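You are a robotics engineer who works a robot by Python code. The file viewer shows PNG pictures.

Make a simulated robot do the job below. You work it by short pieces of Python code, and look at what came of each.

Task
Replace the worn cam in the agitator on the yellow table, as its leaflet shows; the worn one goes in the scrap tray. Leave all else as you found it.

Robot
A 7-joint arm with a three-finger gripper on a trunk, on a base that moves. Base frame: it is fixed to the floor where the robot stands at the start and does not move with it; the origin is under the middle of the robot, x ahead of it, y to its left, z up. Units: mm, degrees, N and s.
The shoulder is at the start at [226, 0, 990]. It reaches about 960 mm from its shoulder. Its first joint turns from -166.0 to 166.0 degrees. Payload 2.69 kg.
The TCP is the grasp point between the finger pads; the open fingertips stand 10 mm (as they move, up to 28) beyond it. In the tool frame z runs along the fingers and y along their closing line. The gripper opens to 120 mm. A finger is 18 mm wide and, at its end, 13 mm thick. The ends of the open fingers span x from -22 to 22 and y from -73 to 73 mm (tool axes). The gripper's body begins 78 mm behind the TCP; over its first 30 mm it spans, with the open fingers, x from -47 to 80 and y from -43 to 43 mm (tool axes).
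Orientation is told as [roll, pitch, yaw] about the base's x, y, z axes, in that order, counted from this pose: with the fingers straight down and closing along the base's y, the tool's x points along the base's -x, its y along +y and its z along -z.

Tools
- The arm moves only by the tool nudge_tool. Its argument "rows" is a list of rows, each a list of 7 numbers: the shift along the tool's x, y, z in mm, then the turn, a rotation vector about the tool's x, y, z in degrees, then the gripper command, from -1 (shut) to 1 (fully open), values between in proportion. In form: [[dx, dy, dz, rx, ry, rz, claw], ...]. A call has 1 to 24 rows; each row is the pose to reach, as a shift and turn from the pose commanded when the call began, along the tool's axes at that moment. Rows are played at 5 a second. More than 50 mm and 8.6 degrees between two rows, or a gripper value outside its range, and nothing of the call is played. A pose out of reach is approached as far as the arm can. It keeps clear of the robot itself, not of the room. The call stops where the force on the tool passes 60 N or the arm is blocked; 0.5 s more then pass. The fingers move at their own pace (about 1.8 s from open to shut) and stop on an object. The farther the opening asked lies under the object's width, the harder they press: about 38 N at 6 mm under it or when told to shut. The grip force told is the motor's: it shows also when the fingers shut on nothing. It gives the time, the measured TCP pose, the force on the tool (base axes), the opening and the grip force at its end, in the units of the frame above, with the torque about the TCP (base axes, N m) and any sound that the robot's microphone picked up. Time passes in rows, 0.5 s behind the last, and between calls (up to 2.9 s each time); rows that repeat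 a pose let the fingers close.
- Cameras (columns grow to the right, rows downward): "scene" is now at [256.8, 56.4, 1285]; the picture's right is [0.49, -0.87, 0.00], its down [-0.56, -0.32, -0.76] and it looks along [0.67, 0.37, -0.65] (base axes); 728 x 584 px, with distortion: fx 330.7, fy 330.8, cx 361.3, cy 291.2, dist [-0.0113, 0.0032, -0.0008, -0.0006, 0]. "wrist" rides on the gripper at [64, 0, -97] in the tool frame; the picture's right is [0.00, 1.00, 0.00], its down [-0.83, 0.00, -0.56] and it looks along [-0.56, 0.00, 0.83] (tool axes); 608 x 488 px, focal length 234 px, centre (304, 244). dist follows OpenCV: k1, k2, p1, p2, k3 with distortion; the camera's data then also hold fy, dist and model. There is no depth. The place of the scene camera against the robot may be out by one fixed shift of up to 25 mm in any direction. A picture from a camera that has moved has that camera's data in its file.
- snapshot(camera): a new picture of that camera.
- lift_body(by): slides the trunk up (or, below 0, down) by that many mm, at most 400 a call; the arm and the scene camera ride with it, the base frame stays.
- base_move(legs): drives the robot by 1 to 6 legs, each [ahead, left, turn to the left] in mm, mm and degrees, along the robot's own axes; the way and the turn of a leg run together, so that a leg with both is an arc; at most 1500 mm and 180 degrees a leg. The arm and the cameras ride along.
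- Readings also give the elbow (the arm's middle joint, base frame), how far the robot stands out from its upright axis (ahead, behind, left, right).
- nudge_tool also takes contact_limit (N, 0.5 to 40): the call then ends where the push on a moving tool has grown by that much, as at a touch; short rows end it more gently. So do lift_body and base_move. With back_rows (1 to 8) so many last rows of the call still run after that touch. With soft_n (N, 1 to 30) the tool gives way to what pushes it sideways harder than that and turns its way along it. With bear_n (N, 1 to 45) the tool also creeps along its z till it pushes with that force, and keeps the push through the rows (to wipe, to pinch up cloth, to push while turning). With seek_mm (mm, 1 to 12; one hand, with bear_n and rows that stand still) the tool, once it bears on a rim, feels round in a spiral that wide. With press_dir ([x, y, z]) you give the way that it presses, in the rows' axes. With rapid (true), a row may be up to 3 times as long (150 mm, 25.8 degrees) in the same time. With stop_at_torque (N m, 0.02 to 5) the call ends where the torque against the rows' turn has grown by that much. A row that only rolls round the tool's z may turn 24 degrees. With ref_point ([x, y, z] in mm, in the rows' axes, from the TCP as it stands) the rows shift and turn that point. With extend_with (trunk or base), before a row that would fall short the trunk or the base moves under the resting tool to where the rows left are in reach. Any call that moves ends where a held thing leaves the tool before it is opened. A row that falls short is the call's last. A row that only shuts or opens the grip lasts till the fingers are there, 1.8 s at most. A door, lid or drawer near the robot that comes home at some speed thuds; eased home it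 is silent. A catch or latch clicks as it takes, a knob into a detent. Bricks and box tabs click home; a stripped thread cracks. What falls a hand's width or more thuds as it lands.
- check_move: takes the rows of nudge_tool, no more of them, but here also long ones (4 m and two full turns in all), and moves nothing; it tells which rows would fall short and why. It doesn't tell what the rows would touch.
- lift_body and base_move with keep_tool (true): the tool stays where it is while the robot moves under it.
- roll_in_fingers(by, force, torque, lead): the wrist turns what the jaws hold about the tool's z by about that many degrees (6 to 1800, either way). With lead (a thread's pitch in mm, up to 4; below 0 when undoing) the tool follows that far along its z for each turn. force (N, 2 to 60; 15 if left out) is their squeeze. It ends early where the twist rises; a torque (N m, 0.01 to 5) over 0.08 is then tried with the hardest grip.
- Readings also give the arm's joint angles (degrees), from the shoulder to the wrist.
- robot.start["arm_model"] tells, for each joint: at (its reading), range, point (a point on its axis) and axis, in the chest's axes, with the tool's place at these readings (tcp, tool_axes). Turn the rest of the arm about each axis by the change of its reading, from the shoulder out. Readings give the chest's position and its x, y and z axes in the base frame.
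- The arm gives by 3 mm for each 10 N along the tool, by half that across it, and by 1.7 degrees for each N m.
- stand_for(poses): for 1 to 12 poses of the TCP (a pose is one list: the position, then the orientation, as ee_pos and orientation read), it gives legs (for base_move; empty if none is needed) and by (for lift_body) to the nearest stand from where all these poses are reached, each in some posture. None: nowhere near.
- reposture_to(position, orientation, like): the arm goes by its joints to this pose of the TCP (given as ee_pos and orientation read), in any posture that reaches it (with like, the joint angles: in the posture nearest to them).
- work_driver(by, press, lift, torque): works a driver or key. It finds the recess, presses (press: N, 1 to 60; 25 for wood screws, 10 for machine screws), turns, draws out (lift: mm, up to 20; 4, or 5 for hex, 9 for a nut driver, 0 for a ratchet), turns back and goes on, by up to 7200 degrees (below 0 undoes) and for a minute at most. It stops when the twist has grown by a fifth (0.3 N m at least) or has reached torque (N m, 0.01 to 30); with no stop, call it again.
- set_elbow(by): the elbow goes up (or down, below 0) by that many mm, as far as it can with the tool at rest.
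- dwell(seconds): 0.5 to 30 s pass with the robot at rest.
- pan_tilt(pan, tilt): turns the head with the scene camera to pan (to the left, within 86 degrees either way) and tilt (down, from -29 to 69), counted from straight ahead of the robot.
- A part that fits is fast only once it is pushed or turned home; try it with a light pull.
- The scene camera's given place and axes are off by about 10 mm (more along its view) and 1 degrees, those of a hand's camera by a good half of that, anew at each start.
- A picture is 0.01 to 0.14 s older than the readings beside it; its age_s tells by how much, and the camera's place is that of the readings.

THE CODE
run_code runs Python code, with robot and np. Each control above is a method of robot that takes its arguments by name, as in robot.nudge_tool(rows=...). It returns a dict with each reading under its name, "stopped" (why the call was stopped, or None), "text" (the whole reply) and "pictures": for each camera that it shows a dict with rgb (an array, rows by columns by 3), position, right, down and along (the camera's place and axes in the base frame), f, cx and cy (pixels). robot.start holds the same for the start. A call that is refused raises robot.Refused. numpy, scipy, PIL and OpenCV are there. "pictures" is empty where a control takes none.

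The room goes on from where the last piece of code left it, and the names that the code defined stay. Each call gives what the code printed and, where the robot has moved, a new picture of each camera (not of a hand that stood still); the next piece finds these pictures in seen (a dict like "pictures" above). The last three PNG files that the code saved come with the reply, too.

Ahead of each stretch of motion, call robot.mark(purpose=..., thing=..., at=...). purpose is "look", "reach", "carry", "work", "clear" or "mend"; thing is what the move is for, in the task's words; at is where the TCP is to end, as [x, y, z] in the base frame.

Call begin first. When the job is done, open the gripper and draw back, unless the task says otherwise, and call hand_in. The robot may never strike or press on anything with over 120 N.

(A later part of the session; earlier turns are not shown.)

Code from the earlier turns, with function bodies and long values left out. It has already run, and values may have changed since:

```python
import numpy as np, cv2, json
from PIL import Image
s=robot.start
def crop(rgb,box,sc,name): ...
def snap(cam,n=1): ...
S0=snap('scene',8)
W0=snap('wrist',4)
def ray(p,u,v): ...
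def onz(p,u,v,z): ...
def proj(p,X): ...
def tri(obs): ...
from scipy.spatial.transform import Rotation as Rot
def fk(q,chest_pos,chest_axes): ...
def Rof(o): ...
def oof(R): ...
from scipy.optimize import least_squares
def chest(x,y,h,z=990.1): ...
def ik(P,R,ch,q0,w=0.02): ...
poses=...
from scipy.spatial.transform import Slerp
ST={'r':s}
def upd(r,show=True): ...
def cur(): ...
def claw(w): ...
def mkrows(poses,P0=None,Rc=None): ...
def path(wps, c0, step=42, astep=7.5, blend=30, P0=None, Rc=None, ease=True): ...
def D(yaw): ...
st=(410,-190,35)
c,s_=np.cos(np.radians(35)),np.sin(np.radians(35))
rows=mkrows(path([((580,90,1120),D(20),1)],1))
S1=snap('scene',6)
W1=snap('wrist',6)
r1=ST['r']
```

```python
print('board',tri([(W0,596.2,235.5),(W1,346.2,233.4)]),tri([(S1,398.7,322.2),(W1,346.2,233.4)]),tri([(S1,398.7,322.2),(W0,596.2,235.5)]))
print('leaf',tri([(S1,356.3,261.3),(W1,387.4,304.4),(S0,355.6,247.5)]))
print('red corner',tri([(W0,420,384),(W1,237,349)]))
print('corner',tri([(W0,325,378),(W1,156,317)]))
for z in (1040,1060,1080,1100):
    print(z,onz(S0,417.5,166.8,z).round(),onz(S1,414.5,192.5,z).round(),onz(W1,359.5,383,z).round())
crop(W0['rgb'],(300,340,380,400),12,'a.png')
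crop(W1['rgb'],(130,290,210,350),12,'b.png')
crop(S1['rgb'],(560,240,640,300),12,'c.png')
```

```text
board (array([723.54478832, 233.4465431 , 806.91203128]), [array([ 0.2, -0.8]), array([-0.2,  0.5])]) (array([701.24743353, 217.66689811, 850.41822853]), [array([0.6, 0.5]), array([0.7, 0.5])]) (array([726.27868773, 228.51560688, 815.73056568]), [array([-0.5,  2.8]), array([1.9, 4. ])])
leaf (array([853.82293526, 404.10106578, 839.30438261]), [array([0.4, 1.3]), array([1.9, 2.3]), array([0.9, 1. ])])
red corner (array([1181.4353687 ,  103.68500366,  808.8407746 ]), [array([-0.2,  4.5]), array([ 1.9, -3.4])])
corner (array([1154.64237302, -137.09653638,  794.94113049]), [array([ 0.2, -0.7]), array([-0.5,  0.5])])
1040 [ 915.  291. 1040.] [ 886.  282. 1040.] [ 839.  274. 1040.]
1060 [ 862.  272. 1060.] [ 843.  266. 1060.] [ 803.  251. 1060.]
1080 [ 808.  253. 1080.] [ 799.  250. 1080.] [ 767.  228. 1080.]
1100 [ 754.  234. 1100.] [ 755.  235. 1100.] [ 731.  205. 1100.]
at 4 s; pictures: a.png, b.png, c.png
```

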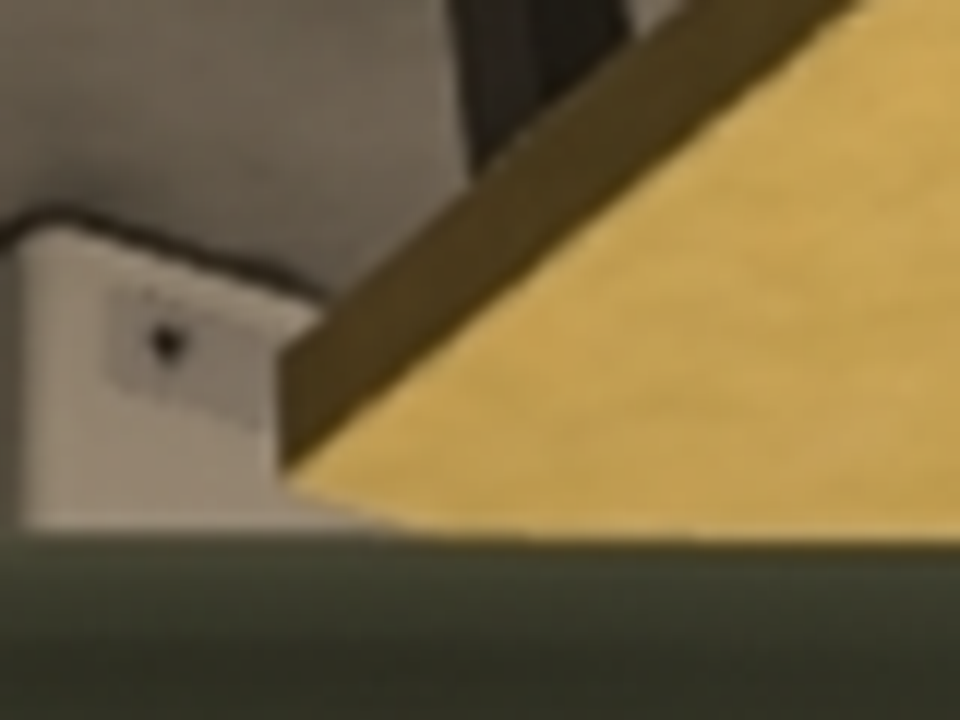

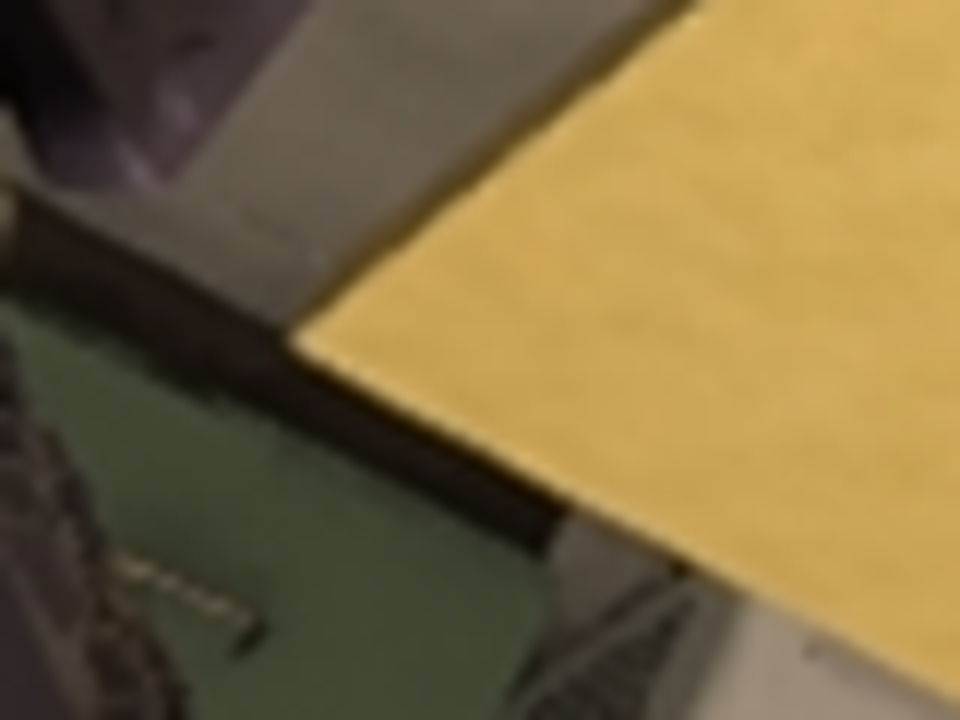

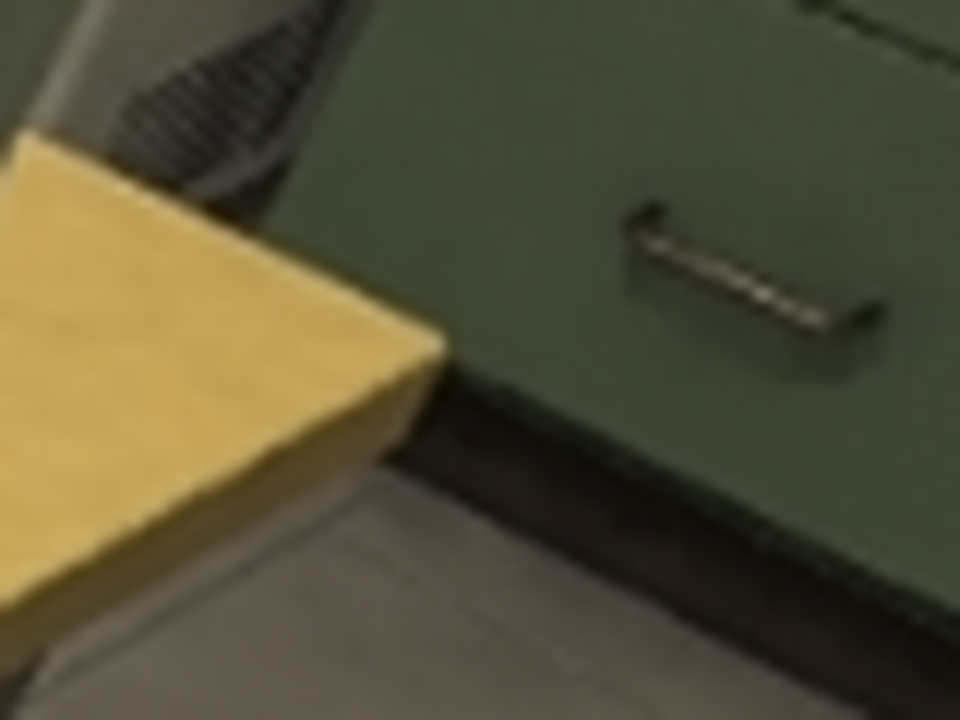

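```python
th=np.radians(35)
V=np.array([[np.sin(th),-(1-np.cos(th))],[1-np.cos(th),np.sin(th)]])/th
leg=np.linalg.solve(V,[392,-196]); print(leg)
robot.mark(purpose='reach',thing='agitator cup',at=[813,212,1121])
r=upd(robot.base_move(legs=[[float(leg[0]),float(leg[1]),35]]))
```

```text
[ 319.86894148 -309.5964541 ]
t: 6.8
ee_pos: [815.8, 202.8, 1121.3]
orientation: [-0.1, 0.1, 54.6]
wrist_force: [0.0, -0.3, -1.3]
ft_torque: [0.01, -0.01, 0.0]
width: 120.0
grasp_force: 0.0
joint angles: [-75.2, 113.4, 54.4, 106.4, 54.5, 113.5, 113.8]
elbow: [492.0, 239.1, 1195.1]
trunk travel left (down, up): [-609.0, 4.0]
robot x, y, heading: [392.8, -202.0, 34.8]
stands out: [630.0, 306.0, 377.0, 306.0]
chest position: [495.7, -130.6, 1032.0]
chest axes: [[0.8214, 0.5703, -0.0001], [-0.5703, 0.8214, 0.0001], [0.0002, 0.0, 1.0]]
head pan, tilt: [29.2, 40.2]
at 7 s; pictures: scene, wrist
```

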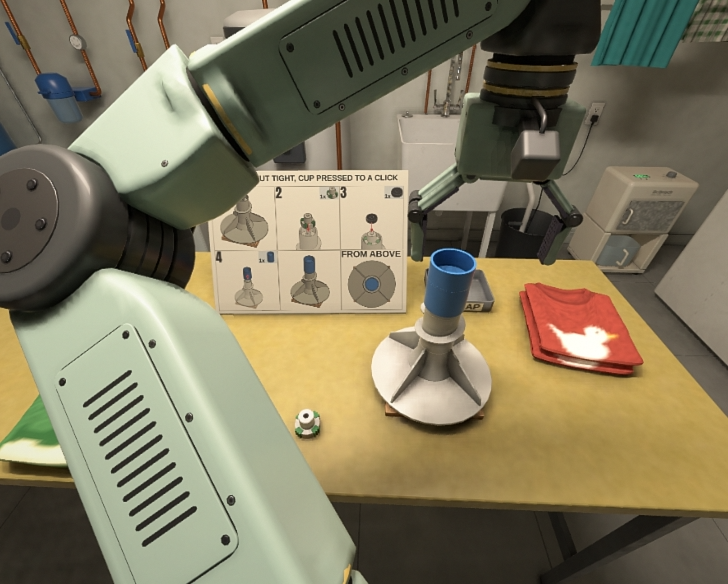

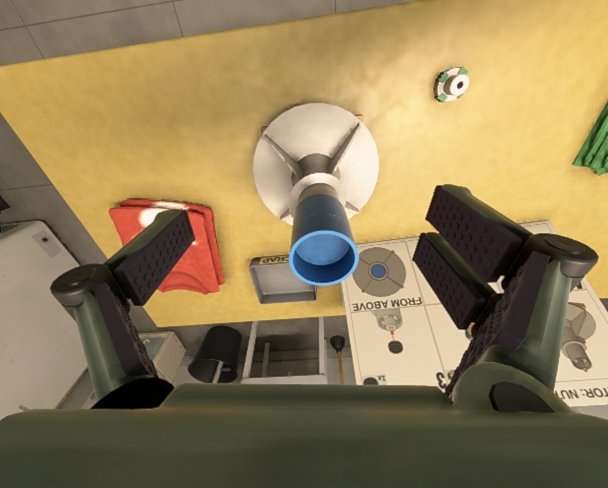

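```python
S2=snap('scene',8); W2=snap('wrist',8); r2=ST['r']
crop(S2['rgb'],(280,235,510,450),6,'a.png')
crop(W2['rgb'],(235,55,485,315),5,'b.png')
crop(S2['rgb'],(205,165,415,320),7,'c.png')
```

```text
at 7 s; pictures: a.png, b.png, c.png
```

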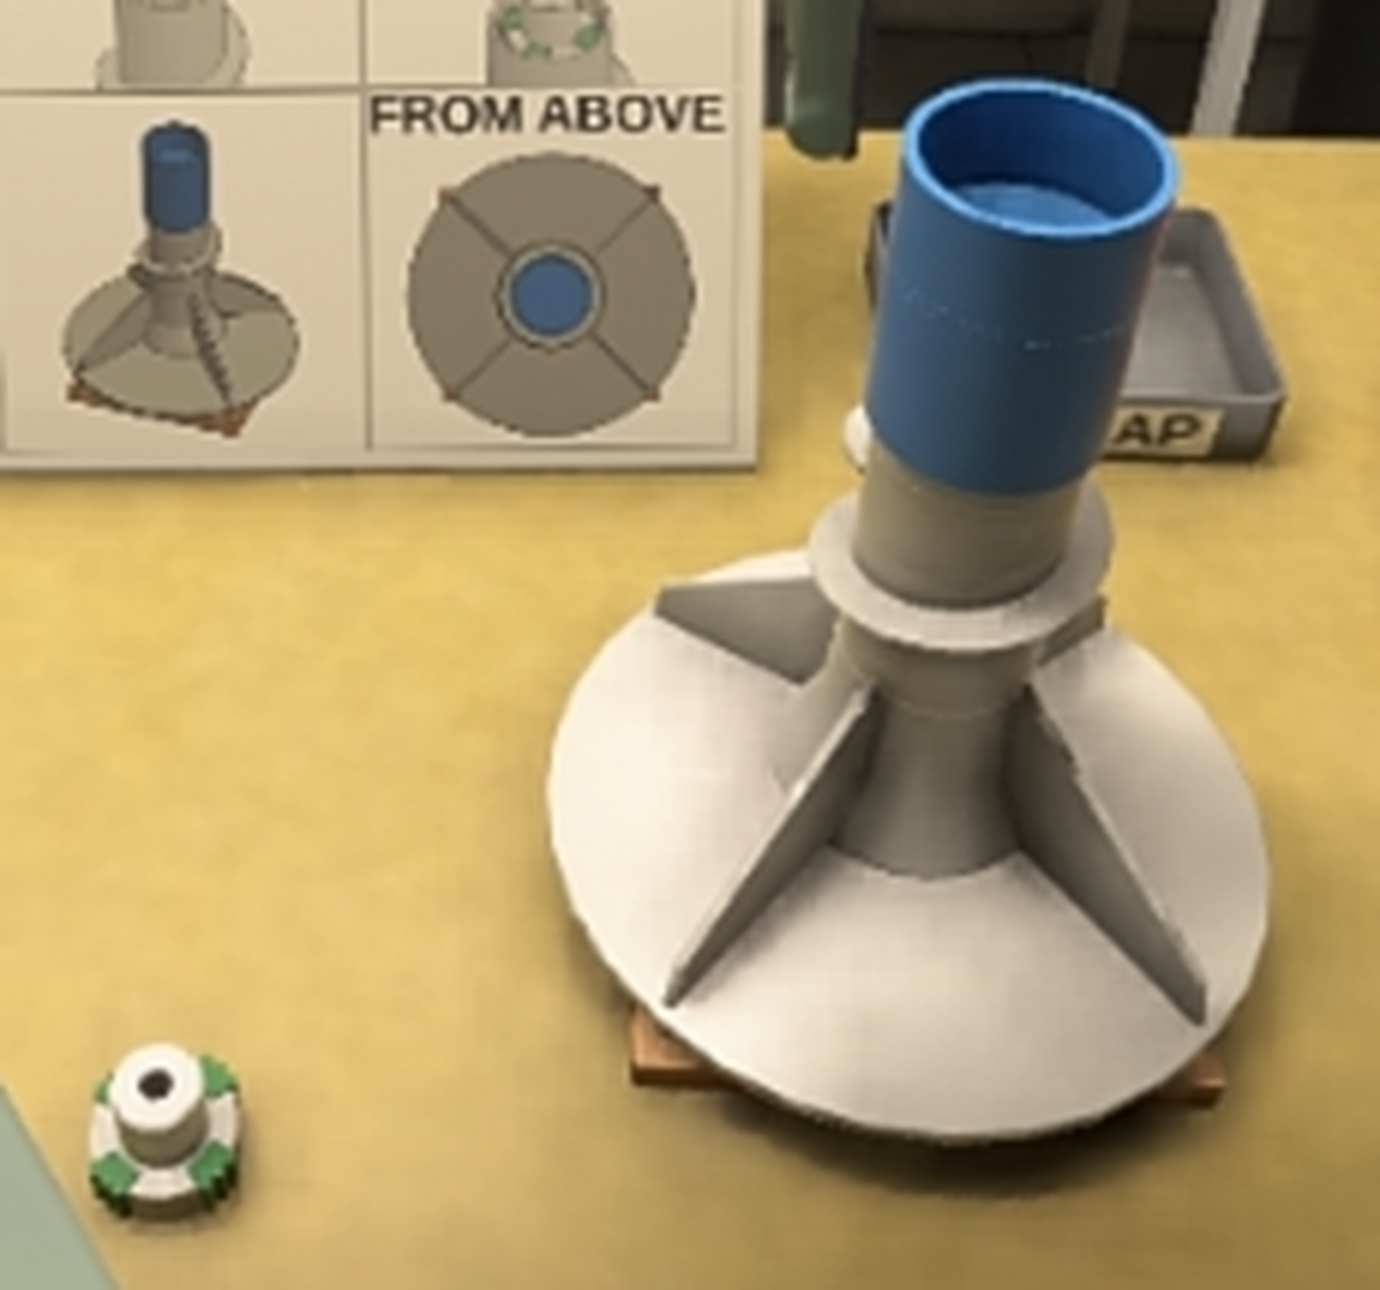

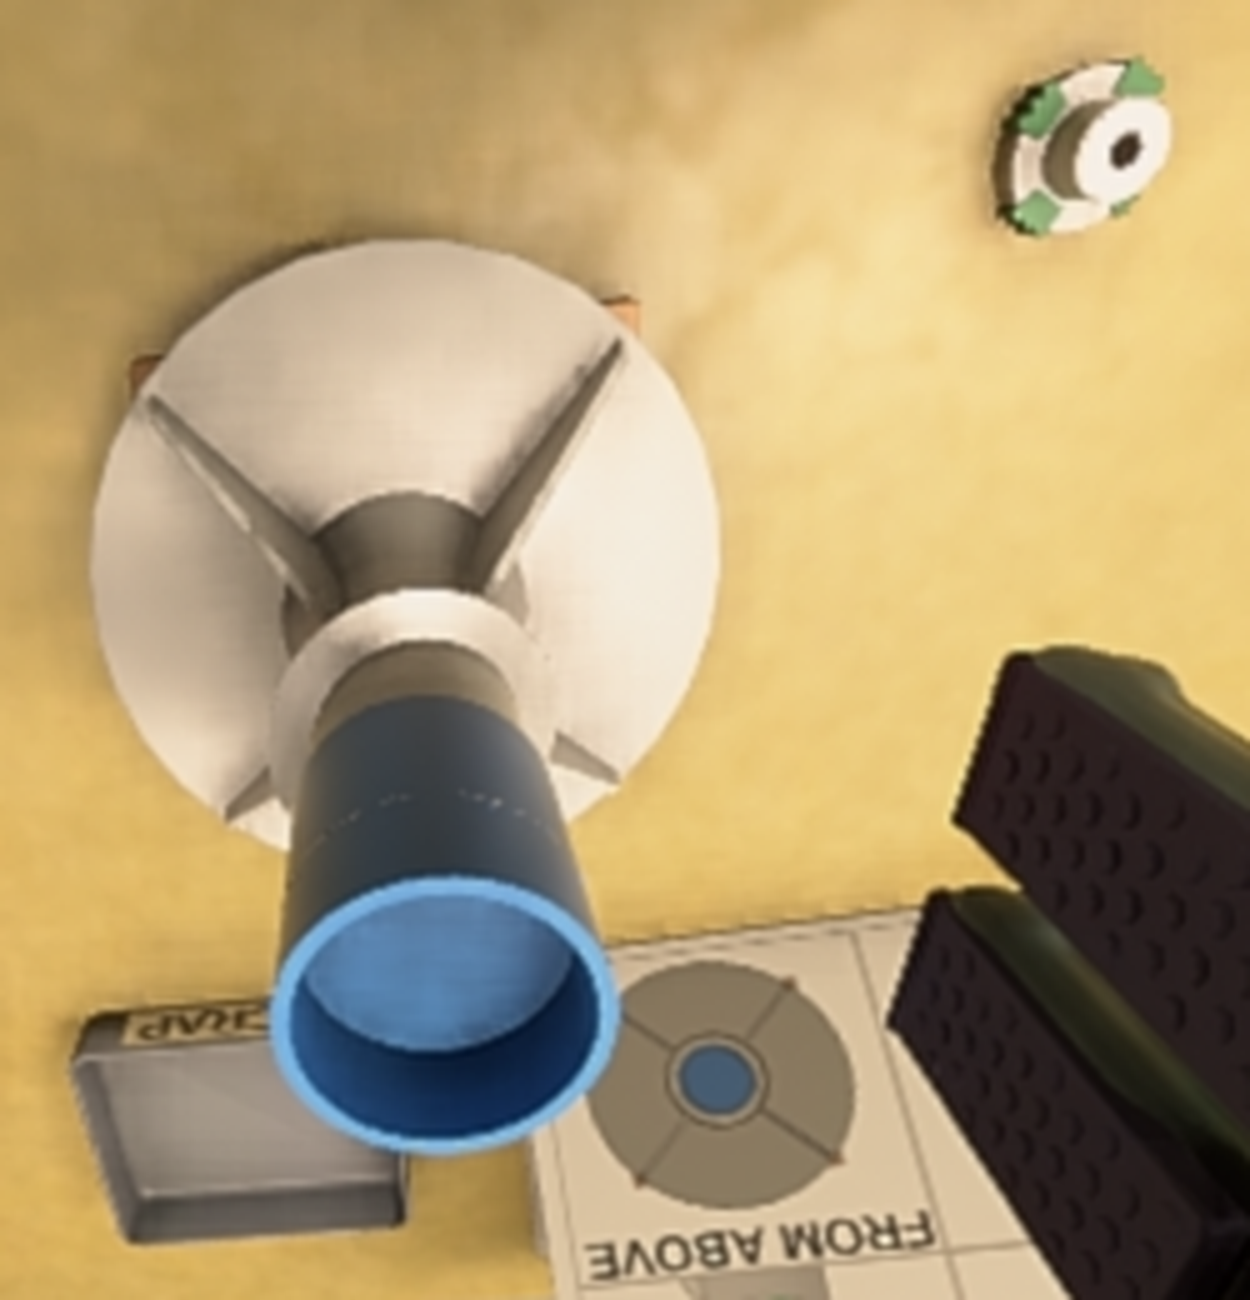

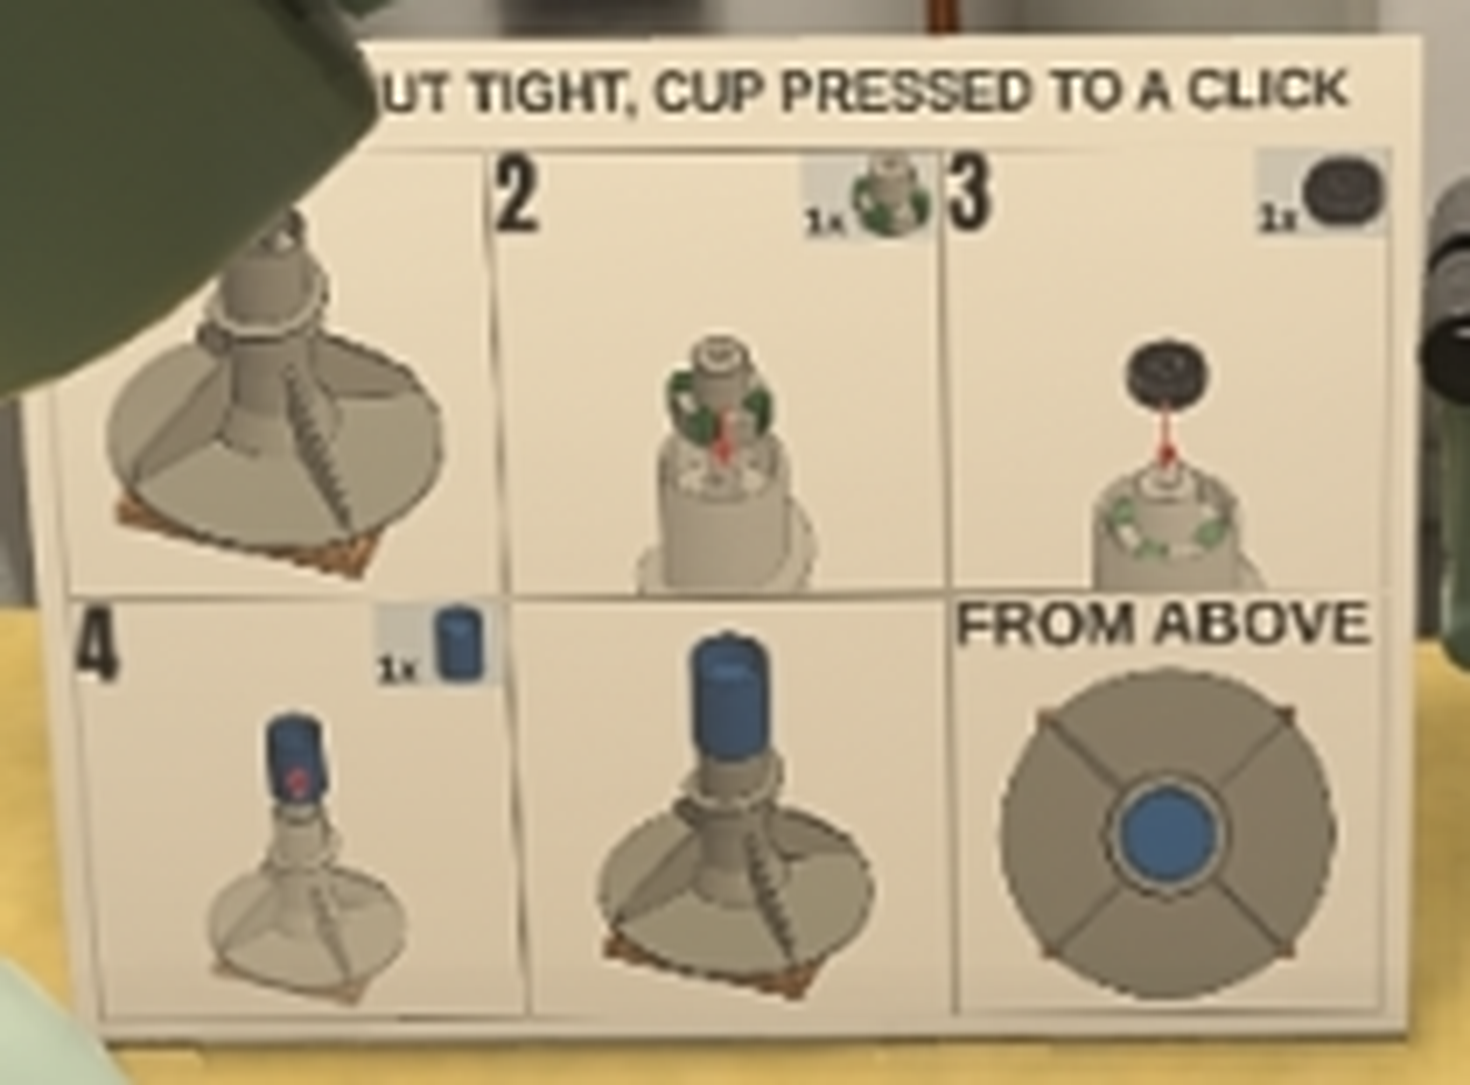

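```python
from scipy.ndimage import map_coordinates, gaussian_filter
for p,k in [(S0,'s'),(S1,'s'),(S2,'s'),(W0,'w'),(W1,'w'),(W2,'w')]: p['k']=k
CAL={'w':np.zeros(6),'s':np.zeros(6)}
def cor(p,cal=None):
    cal=cal or CAL
    k=p.get('k') or ('s' if 'dist' in p else 'w')
    c=cal[k]; M=np.stack([p['right'],p['down'],p['along']],1)
    U,_,Vt=np.linalg.svd(M); M=U@Vt
    M2=M@Rot.from_rotvec(np.radians(c[3:6])).as_matrix()
    q=dict(p); q['position']=np.array(p['position'])+M@c[:3]; q['right'],q['down'],q['along']=M2.T
    return q
def circ(c,r,a): 
    a=np.radians(a); return np.stack([c[0]+r*np.cos(a),c[1]+r*np.sin(a),c[2]+0*a],1)
def edges(p,uv,nrm,rng=2.0,sig=0.5,minm=4):
    im=gaussian_filter(p['rgb'].astype(float),(sig,sig,0)); out=[]
    ts=np.arange(-rng,rng+.01,.1)
    for q,n in zip(uv,nrm):
        pts=q[None]+ts[:,None]*n[None]-0.5
        g=np.stack([map_coordinates(im[...,c],[pts[:,1]+.5*n[1],pts[:,0]+.5*n[0]],order=1)-map_coordinates(im[...,c],[pts[:,1]-.5*n[1],pts[:,0]-.5*n[0]],order=1) for c in range(3)],1)
        m=np.linalg.norm(g,axis=1); i=m.argmax()
        if 1<i<len(ts)-2 and m[i]>minm:
            w=np.clip(m-0.6*m[i],0,None)*(abs(ts-ts[i])<1.0); out.append(q+n*(w@ts)/w.sum())
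    return np.array(out)
def cedges(p,c,r,angs,**kw):
    q=cor(p); angs=np.array(angs,float); uv=proj(q,circ(c,r,angs)); t=proj(q,circ(c,r,angs+1))-uv
    t/=np.linalg.norm(t,axis=1)[:,None]; return edges(p,uv,np.stack([t[:,1],-t[:,0]],1),**kw)
def onzs(q,uv,z):
    uv=np.array(uv,float)
    K=np.array([[q['f'],0,q['cx']],[0,q.get('fy',q['f']),q['cy']],[0,0,1]])
    xy=cv2.undistortPoints(uv.reshape(-1,1,2),K,np.array(q.get('dist',np.zeros(5)),float)).reshape(-1,2)
    d=xy[:,:1]*q['right']+xy[:,1:]*q['down']+q['along']
    t=(z-q['position'][2])/d[:,2]; return q['position']+d*t[:,None],t
def cres(q,uv,c,r):
    X,t=onzs(q,uv,c[2]); a=np.degrees(np.arctan2(X[:,1]-c[1],X[:,0]-c[0]))
    u0=proj(q,circ(c,r,a)); tt=proj(q,circ(c,r,a+.5))-u0; tt/=np.linalg.norm(tt,axis=1)[:,None]
    d=np.array(uv)-u0; return d[:,0]*tt[:,1]-d[:,1]*tt[:,0]
def C(x0,y0,sc,pts): return np.array(pts,float)/sc+[x0,y0]
PT={'cam':[(S0,353.75,327.9),(S1,354.2,343.7),(W1,400,193.4),(S2,305.8,415.7),(W2,460,85)],
 'fa':[(S0,323.6,231),(W1,429,315.8),(S2,371.8,284.2),(W2,378.4,270.8)],
 'lc':[(S0,355.8,247.2),(S1,356.3,261.3),(W1,387.4,304.4),(S2,406,312.5)],
 'tc':[(W0,323.5,379.8),(W1,154,318.6),(S1,597.3,268.8)],
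 'bc':[(S1,398.7,322.2),(S2,385.3,415.8),(W1,346.2,233.4),(W2,362.4,114.4),(W0,596.2,235.5)]}
CI={'cup':[(W2,C(235,55,5,[(272,1015),(620,1015),(445,877),(445,1156),(320,920),(570,920),(325,1115),(570,1112)])),
           (S2,C(280,235,6,[(902,145),(1179,172),(1030,79),(1055,238),(940,95),(1140,115),(950,212),(1150,218)])),
           (S0,C(320,140,5,[(405,117),(574,125),(490,92),(490,153)])),(W1,C(270,160,5,[(445,1109)]))],
    'skirt':[(W2,C(235,55,5,[(91,560),(721,550),(410,238),(215,305),(560,275),(680,705),(150,740)])),
           (S2,C(280,235,6,[(548,790),(1270,890),(720,570),(1190,690),(600,660)])),
           (W1,C(270,160,5,[(116,595),(585,575),(360,412),(200,465),(520,465),(230,742)])),
           (S1,C(330,170,6,[(186,680),(725,710),(270,555),(660,600)]))]}
def ba(show=True):
    names=list(PT); cn=list(CI)
    x0=np.r_[CAL['w'],CAL['s'],np.concatenate([tri([(cor(p),u,v) for p,u,v in PT[n]])[0] for n in names]),AX,np.concatenate([CZ[n] for n in cn])]
    def un(x):
        cal={'w':x[:6],'s':x[6:12]}; o=12+3*len(names)
        return cal,{n:x[12+3*i:15+3*i] for i,n in enumerate(names)},x[o:o+2],{n:x[o+2+2*i:o+4+2*i] for i,n in enumerate(cn)}
    def f(x,det=False):
        cal,X,ax,cz=un(x); res=[cal['w']/[4,4,5,.5,.5,.5],cal['s']/[15,15,15,1,1,1]]; cache={}
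        def cc(p):
            if id(p) not in cache: cache[id(p)]=cor(p,cal)
            return cache[id(p)]
        for n in names:
            e=np.concatenate([(proj(cc(p),X[n])[0]-[u,v]) for p,u,v in PT[n]]); res.append(e/.4)
            if det: print(n,X[n].round(1),e.round(1))
        for n in cn:
            for p,uv in CI[n]:
                e=cres(cc(p),uv,[ax[0],ax[1],cz[n][0]],cz[n][1]); res.append(e/.4*min(1,np.sqrt(8/len(e))))
                if det: print(n,cz[n].round(1),len(e),e.mean().round(2),e.std().round(2))
        return np.concatenate(res)
    r=least_squares(f,x0,loss='soft_l1',f_scale=2)
    cal,X,ax,cz=un(r.x); CAL.update(cal); AX[:]=ax; CZ.update(cz)
    sd=np.sqrt(np.diag(np.linalg.inv(r.jac.T@r.jac)))
    if show: f(r.x,True); print('cal',{k:v.round(2) for k,v in cal.items()},'sd',sd[:12].round(2)); print('axis',ax.round(1),un(sd)[2].round(1),un(sd)[3])
    return X
AX=np.array([840.,270]); CZ={'cup':np.array([1060.,30]),'skirt':np.array([820.,110])}
X=ba()
```

```text
cam [610.6 270.7 836.2] [-0.3  0.2 -0.4  0.2 -0.4  0.4  0.3 -0.3  0.1 -0.3]
fa [839.5 486.5 860.6] [-0.   0.3  0.   0.1  0.3 -0.2  0.2 -0. ]
lc [894.1 427.2 801.5] [ 0.   0.3 -0.3 -0.3 -0.4  0.6 -0.3  0.3]
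tc [1167.6 -147.5  802.7] [ 0.1 -0.2  0.5 -0.2  0.6 -0.4]
bc [730.5 230.9 805.6] [-0.6  0.5  0.1 -0.6 -0.2  0.  -0.3 -0.5  0.   0.1]
cup [1060.1   30.3] 8 0.08 0.52
cup [1060.1   30.3] 8 -0.11 0.36
cup [1060.1   30.3] 4 -0.28 0.14
cup [1060.1   30.3] 1 -0.24 0.0
skirt [828.7 104.8] 7 -0.11 0.27
skirt [828.7 104.8] 5 0.11 0.39
skirt [828.7 104.8] 6 0.15 0.44
skirt [828.7 104.8] 4 0.06 0.38
cal {'w': array([-0.44,  0.63, -1.32, -0.54, -0.62, -0.02]), 's': array([-1.97, 13.65, 10.05,  0.38,  0.22,  0.34])} sd [1.1  2.82 4.   0.1  0.14 0.16 1.73 3.65 3.38 0.11 0.18 0.14]
axis [839.  262.3] [1.1 1.6] {'cup': array([4.54993566, 0.16205492]), 'skirt': array([4.7830067, 0.4172339])}
at 7 s; pictures: none, as the robot has not moved
```

```python
robot.mark(purpose='reach',thing='cup',at=[839,262,1050])
rows=mkrows(path([((839,262.3,1105),D(55),claw(100)),((839,262.3,1050),D(55),claw(88))],1,step=25,blend=20))
print(len(rows),robot.check_move(rows=rows)['text'])
r=upd(robot.nudge_tool(rows=rows))
S3=snap('scene',6); W3=snap('wrist',6); r3=r
crop(W3['rgb'],(150,80,460,400),4,'a.png')
crop(S3['rgb'],(380,170,520,350),7,'b.png')
```

```text
7 every row is in reach
t: 9.1
ee_pos: [839.7, 261.4, 1051.9]
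orientation: [0.1, -0.2, 54.9]
wrist_force: [0.1, -0.5, -0.5]
ft_torque: [0.0, 0.0, 0.0]
width: 87.8
grasp_force: 0.1
joint angles: [-74.6, 109.8, 65.7, 105.1, 63.7, 106.6, 121.3]
elbow: [499.0, 256.2, 1167.1]
joints allow a turn about the tool's z of: [50.0, -30.0]
trunk travel left (down, up): [-609.0, 4.0]
robot x, y, heading: [393.1, -202.0, 34.8]
stands out: [682.0, 306.0, 386.0, 306.0]
chest position: [495.9, -130.6, 1031.7]
chest axes: [[0.8213, 0.5705, 0.0], [-0.5705, 0.8213, 0.0], [0.0, 0.0, 1.0]]
head pan, tilt: [29.2, 40.2]
at 9 s; pictures: scene, wrist, a.png, b.png
```

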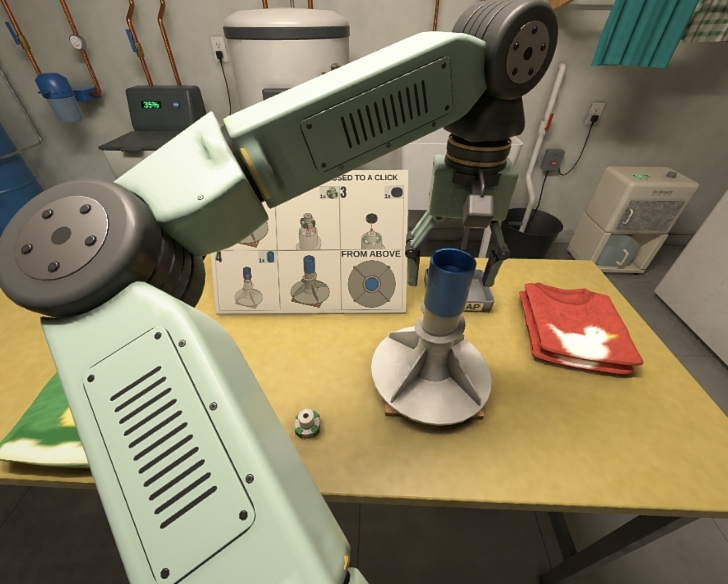

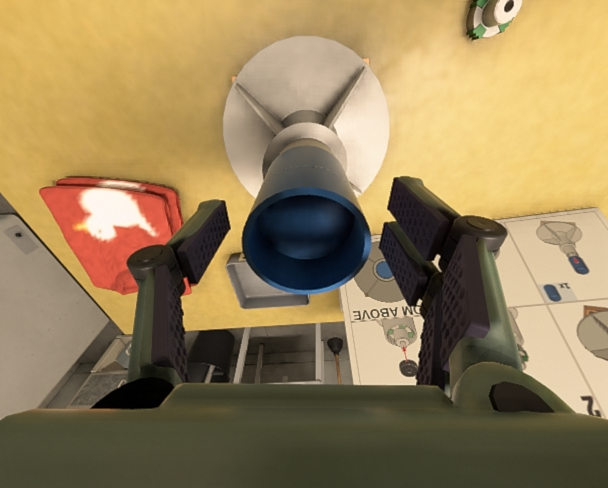

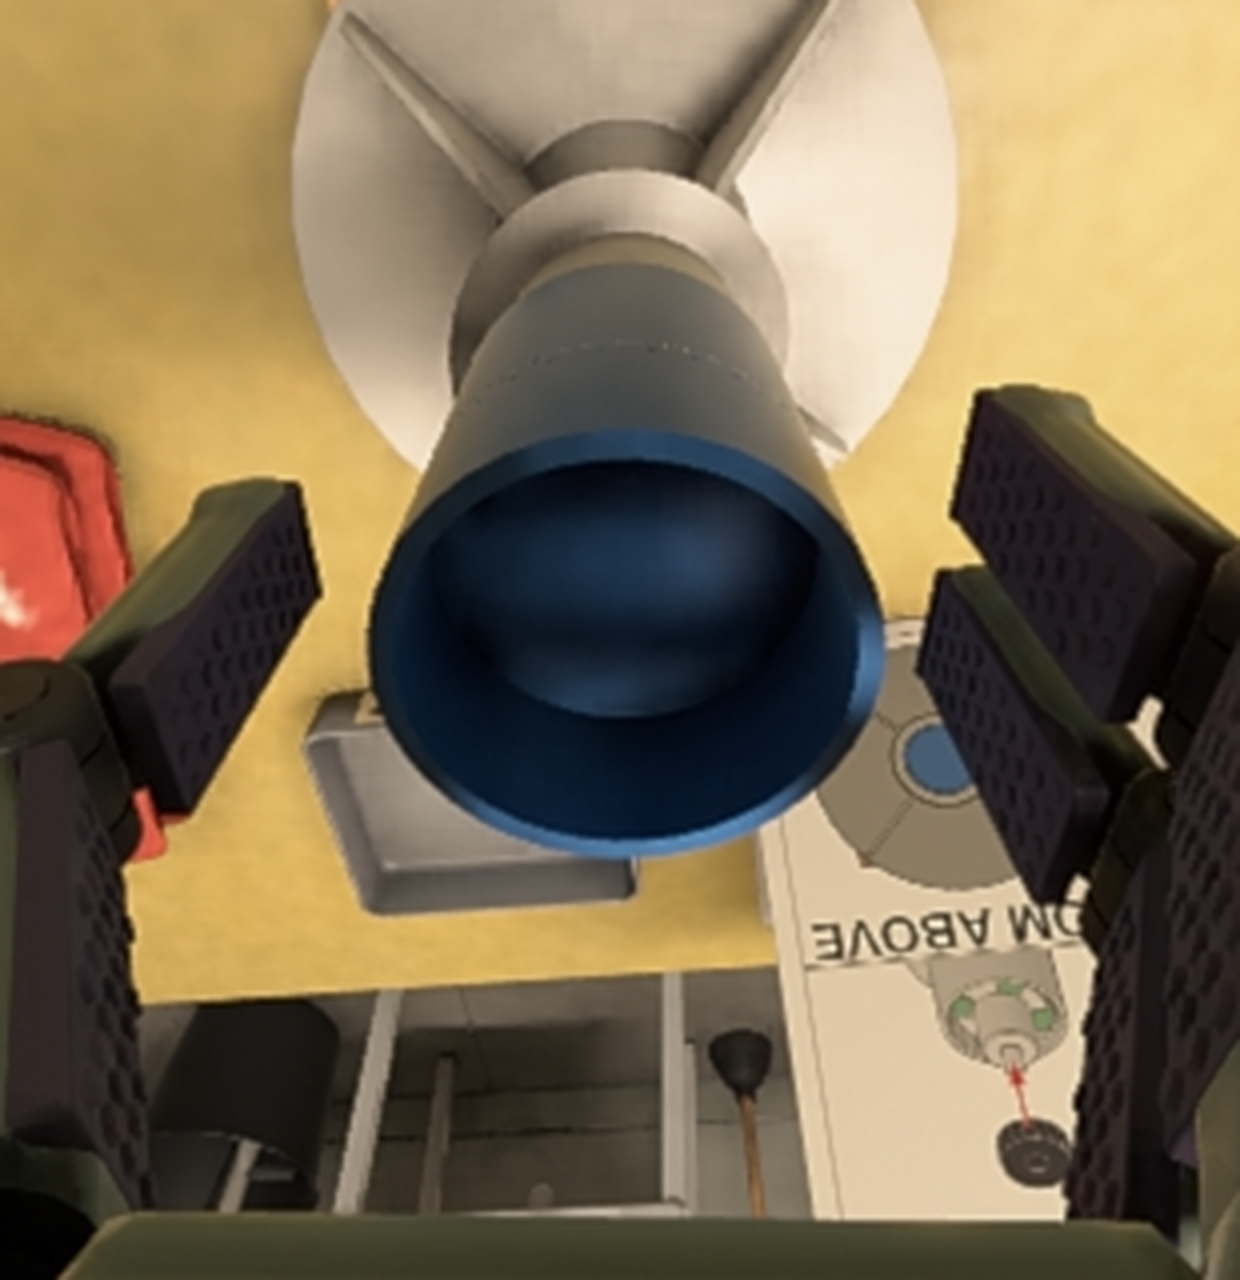

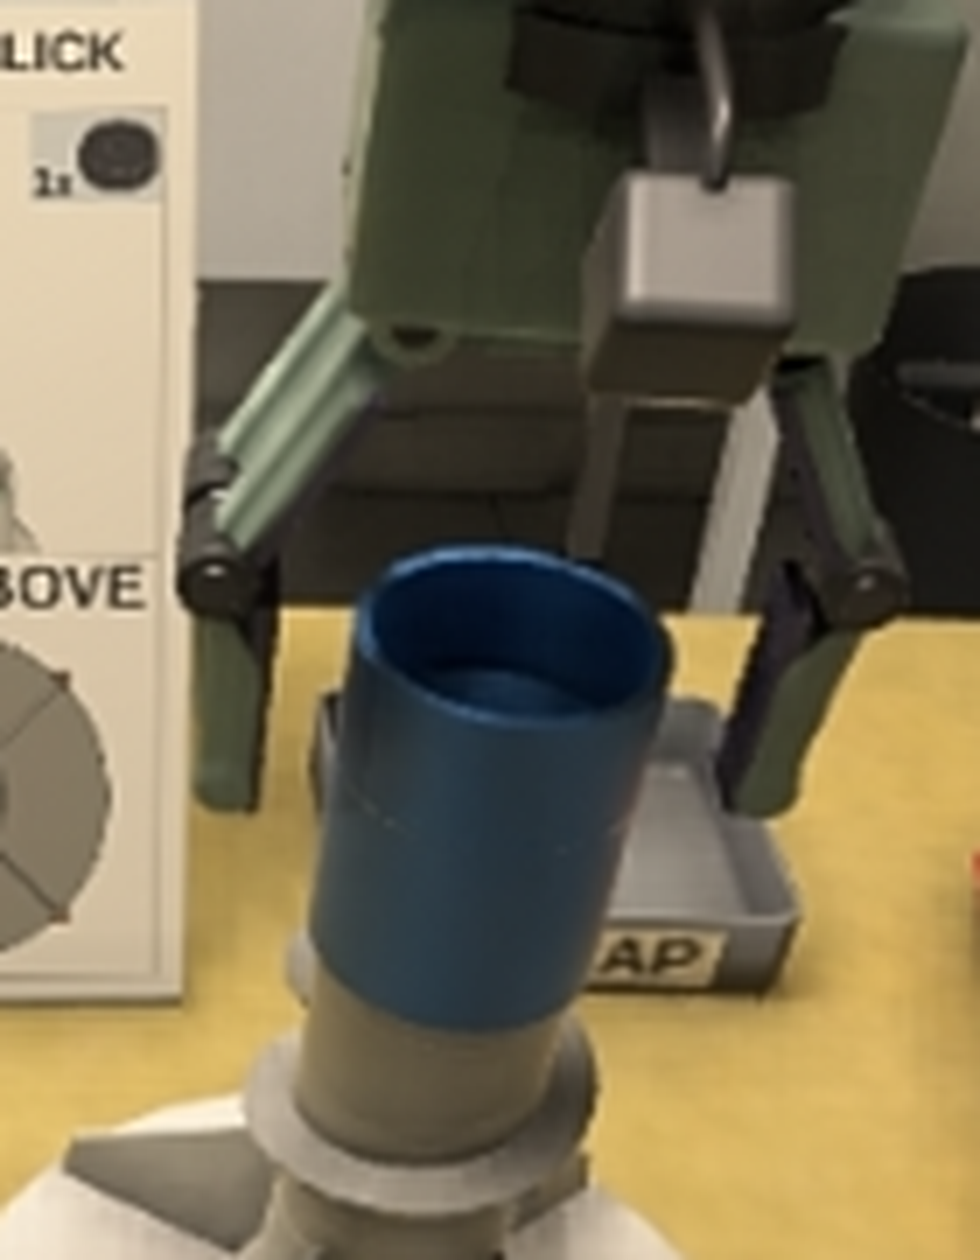

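```python
S3['k']='s';W3['k']='w'
crop(W2['rgb'],(150,190,220,260),12,'a.png')
crop(W3['rgb'],(440,0,540,60),10,'b.png')
CI['cup'].append((W3,cedges(W3,[*AX,CZ['cup'][0]],CZ['cup'][1],np.arange(0,360,10),rng=3,minm=12)))
CI['cup'][0]=(W2,cedges(W2,[*AX,CZ['cup'][0]],CZ['cup'][1],np.arange(0,360,10),rng=1.5,minm=12))
CI['skirt'].append((W3,cedges(W3,[*AX,CZ['skirt'][0]],CZ['skirt'][1],np.arange(120,350,10),rng=2,minm=10)))
PT['fa'].append((W3,150+941/4,80+758/4))
X=ba()
def overlay(p,box,sc,name,pts=[],circs=[]):
    im=np.array(Image.fromarray(p['rgb']).crop(box).resize((int((box[2]-box[0])*sc),int((box[3]-box[1])*sc)),Image.LANCZOS)); q=cor(p)
    for c,r_ in circs:
        for uv in proj(q,circ(c,r_,np.arange(0,360,8.))):
            cv2.circle(im,tuple(int(round(x)) for x in (uv-box[:2])*sc),1,(255,0,0),-1)
    for P in pts:
        uv=proj(q,P)[0] if len(P)==3 else np.array(P)
        cv2.circle(im,tuple(int(round(x)) for x in (uv-box[:2])*sc),3,(255,0,255),1)
    Image.fromarray(im).save(name)
overlay(W3,(200,20,420,310),4,'c.png',list(CI['cup'][-1][1]),[([*AX,CZ[n][0]],CZ[n][1]) for n in CZ])
```

```text
cam [611.5 270.6 835.3] [-0.6  0.  -0.6  0.  -0.4  0.4  0.1 -0.2 -0.2 -0.7]
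fa [840.7 486.1 859.5] [ 0.   0.3 -0.4 -0.3  0.5 -0.  -0.2 -0.3  0.9  1. ]
lc [894.6 426.6 801.2] [-0.   0.2 -0.3 -0.4 -0.5  0.4 -0.3  0.3]
tc [1168.8 -147.8  800.9] [ 0.2 -0.5  0.3  0.1  0.6 -0.4]
bc [731.3 230.9 805.2] [-0.8  0.3  0.  -0.8 -0.2  0.1 -0.4 -0.7  0.  -0.1]
cup [1058.8   30. ] 36 -0.28 0.36
cup [1058.8   30. ] 8 -0.28 0.36
cup [1058.8   30. ] 4 -0.41 0.17
cup [1058.8   30. ] 1 -0.17 0.0
cup [1058.8   30. ] 16 0.3 1.64
skirt [827.8 104.7] 7 0.03 0.46
skirt [827.8 104.7] 5 0.05 0.35
skirt [827.8 104.7] 6 0.11 0.5
skirt [827.8 104.7] 4 0.05 0.4
skirt [827.8 104.7] 23 0.02 0.77
cal {'w': array([-2.03,  0.06,  0.16, -0.61, -0.47,  0.1 ]), 's': array([-0.48, 14.91, 11.24,  0.44,  0.17,  0.38])} sd [1.05 2.62 3.83 0.06 0.09 0.12 1.57 3.58 3.22 0.1  0.14 0.11]
axis [840.  261.8] [1.1 1.2] {'cup': array([4.4782573 , 0.12975328]), 'skirt': array([4.61353817, 0.36654081])}
at 9 s; pictures: a.png, b.png, c.png
```

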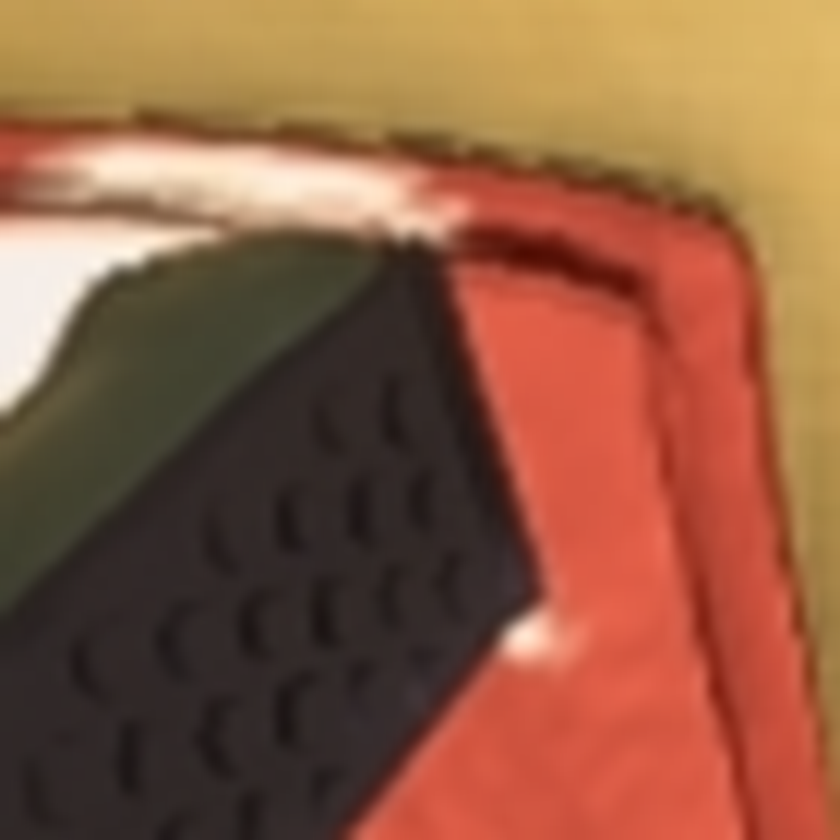

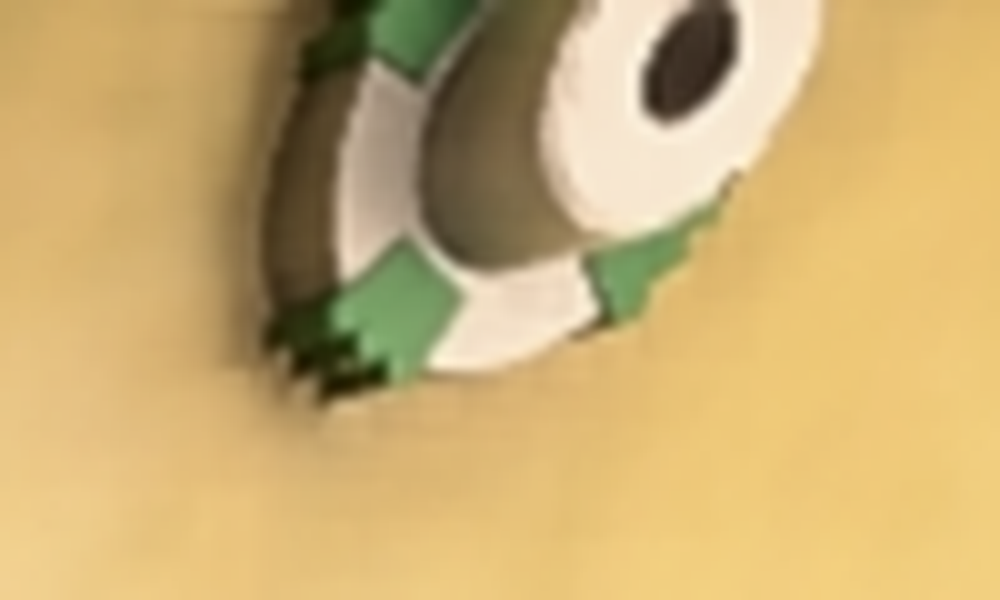

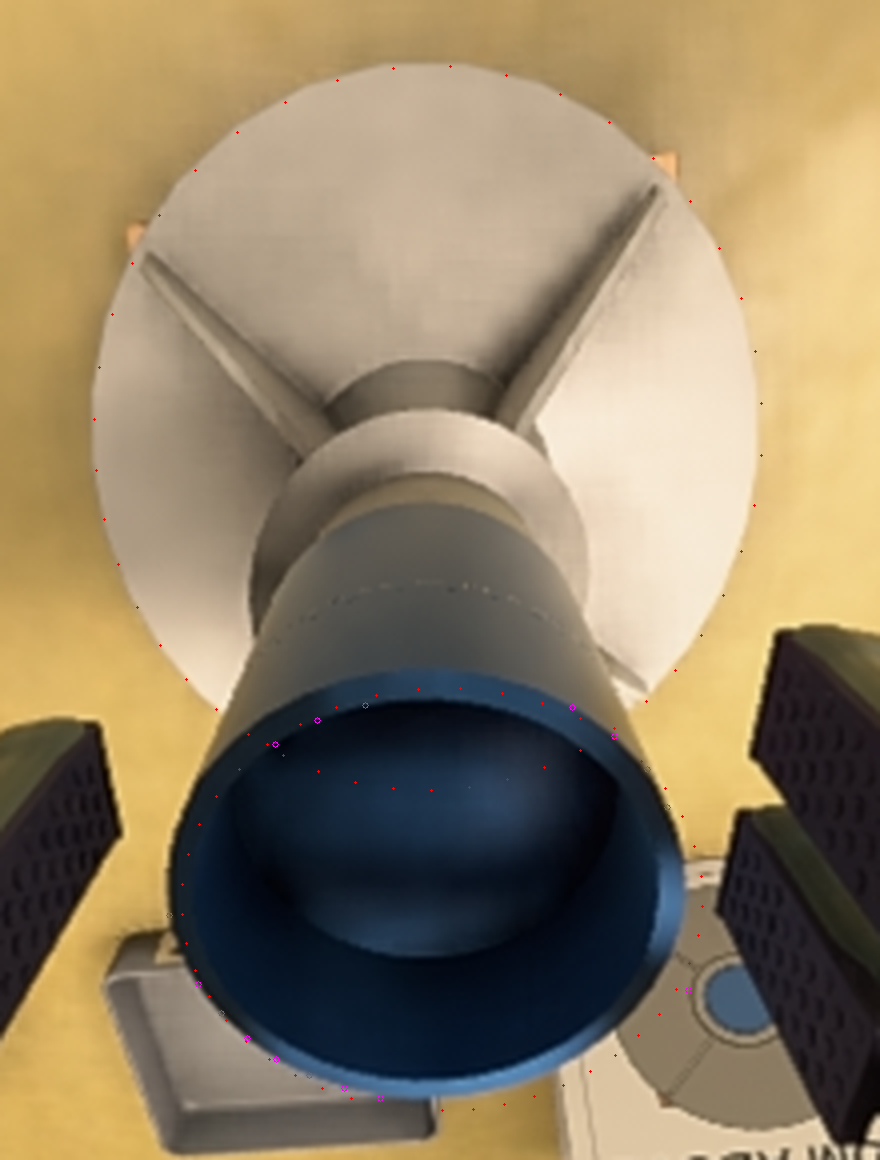

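```python
CI['cup'][-1]=(W3,C(200,20,4,[(169,890),(685,880),(430,668),(435,1098),(290,705),(565,705),(230,1022),(620,1035)]))
PT['cam'].append((W3,509,5.8))
print([ (Rof(r_['orientation']).T@(W['position']-np.array(r_['ee_pos']))).round(2) for W,r_ in [(W0,s),(W1,r1),(W2,r2),(W3,r3)]])
print([ (Rof(r_['orientation']).T@W['along']).round(4) for W,r_ in [(W0,s),(W1,r1),(W2,r2),(W3,r3)]])
# nominal wrist camera in the tool frame
_M=np.mean([Rof(r_['orientation']).T@np.stack([W['right'],W['down'],W['along']],1) for W,r_ in [(W0,s),(W1,r1),(W2,r2),(W3,r3)]],0)
_P=np.mean([Rof(r_['orientation']).T@(W['position']-np.array(r_['ee_pos'])) for W,r_ in [(W0,s),(W1,r1),(W2,r2),(W3,r3)]],0)
WT=dict(position=_P,right=_M[:,0],down=_M[:,1],along=_M[:,2],f=W3['f'],cx=304.,cy=244.,k='w')
FO=[(120,C(150,190,12,[(440,243),(547,597)]),C(235,55,5,[(1010,655),(953,822),(930,893),(887,1025)])),
    (87.8,C(150,80,4,[(298,484),(321,596)]),C(150,80,4,[(981,392),(949,516),(940,572),(915,668)]))]
def ff(x):
    cal={'w':np.r_[x[:3],CAL['w'][3:]]}; q=cor(WT,cal); res=[]
    for i,(w,a,b) in enumerate(FO):
        y=w/2+x[5]; z=x[6+i]
        P=np.array([[x[3],-y,z],[-x[3],-y,z],[x[4]+x[3],y,z],[x[4]-x[3],y,z],[-x[4]+x[3],y,z],[-x[4]-x[3],y,z]])
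        res.append((proj(q,P)-np.r_[a,b]).ravel())
    res.append([(x[6]-10)*2])
    return np.concatenate(res)
rr=least_squares(ff,[0,0,0,9,13,0,10,20]); print(rr.x.round(2),rr.fun.round(1))
X=ba()
```

```text
[array([ 64.87,  -1.07, -97.99]), array([ 63.8 ,  -1.24, -97.39]), array([ 64.37,   0.58, -97.49]), array([ 64.72,  -0.33, -94.83])]
[array([-0.5589,  0.0052,  0.8292]), array([-0.5553,  0.0029,  0.8316]), array([-0.5565,  0.0011,  0.8309]), array([-0.5554,  0.003 ,  0.8317])]
[-0.41  2.09  0.73  8.91 13.23  1.41 10.   21.95] [-0.3  0.7  0.   0.4 -0.3 -0.1  0.1 -0.2 -0.  -0.2 -0.  -0.5  0.1  0.2
  0.2  0.1 -0.5 -0.4  0.6 -0.  -0.2 -0.5  0.5  0.6 -0. ]
cam [609.5 269.4 831.6] [-0.3  0.1 -0.3  0.  -0.5  0.3  0.2 -0.2 -0.1 -1.   0.2  0.3]
fa [840.3 484.6 854. ] [ 0.1  0.6  0.   0.2  0.5  0.2 -0.1 -0.3  0.5  0.6]
lc [894.7 425.2 795.1] [ 0.   0.4 -0.3 -0.3 -0.3  0.9 -0.3  0.4]
tc [1161.7 -151.   797.7] [ 0.  -0.   0.4 -0.2  0.4 -0.2]
bc [729.9 229.3 800.5] [-0.6  0.2  0.2 -0.7 -0.3  0.4 -0.8 -0.5  0.2 -0.7]
cup [1055.8   29.9] 36 -0.16 0.86
cup [1055.8   29.9] 8 -0.3 0.31
cup [1055.8   29.9] 4 -0.4 0.32
cup [1055.8   29.9] 1 -1.27 0.0
cup [1055.8   29.9] 8 0.29 0.78
skirt [823.  105.1] 7 0.06 0.33
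skirt [823.  105.1] 5 0.07 0.39
skirt [823.  105.1] 6 0.29 0.44
skirt [823.  105.1] 4 0.15 0.39
skirt [823.  105.1] 23 -0.09 0.64
cal {'w': array([ 0.43, -1.47,  2.04, -0.22, -0.86,  0.22]), 's': array([-3.05, 16.58, 11.34,  0.21,  0.4 ,  0.56])} sd [1.09 2.68 3.94 0.07 0.08 0.13 1.64 3.68 3.31 0.11 0.14 0.12]
axis [838.4 260.1] [1.1 1.2] {'cup': array([4.60075397, 0.14030573]), 'skirt': array([4.73261643, 0.36335083])}
at 9 s; pictures: none, as the robot has not moved
```

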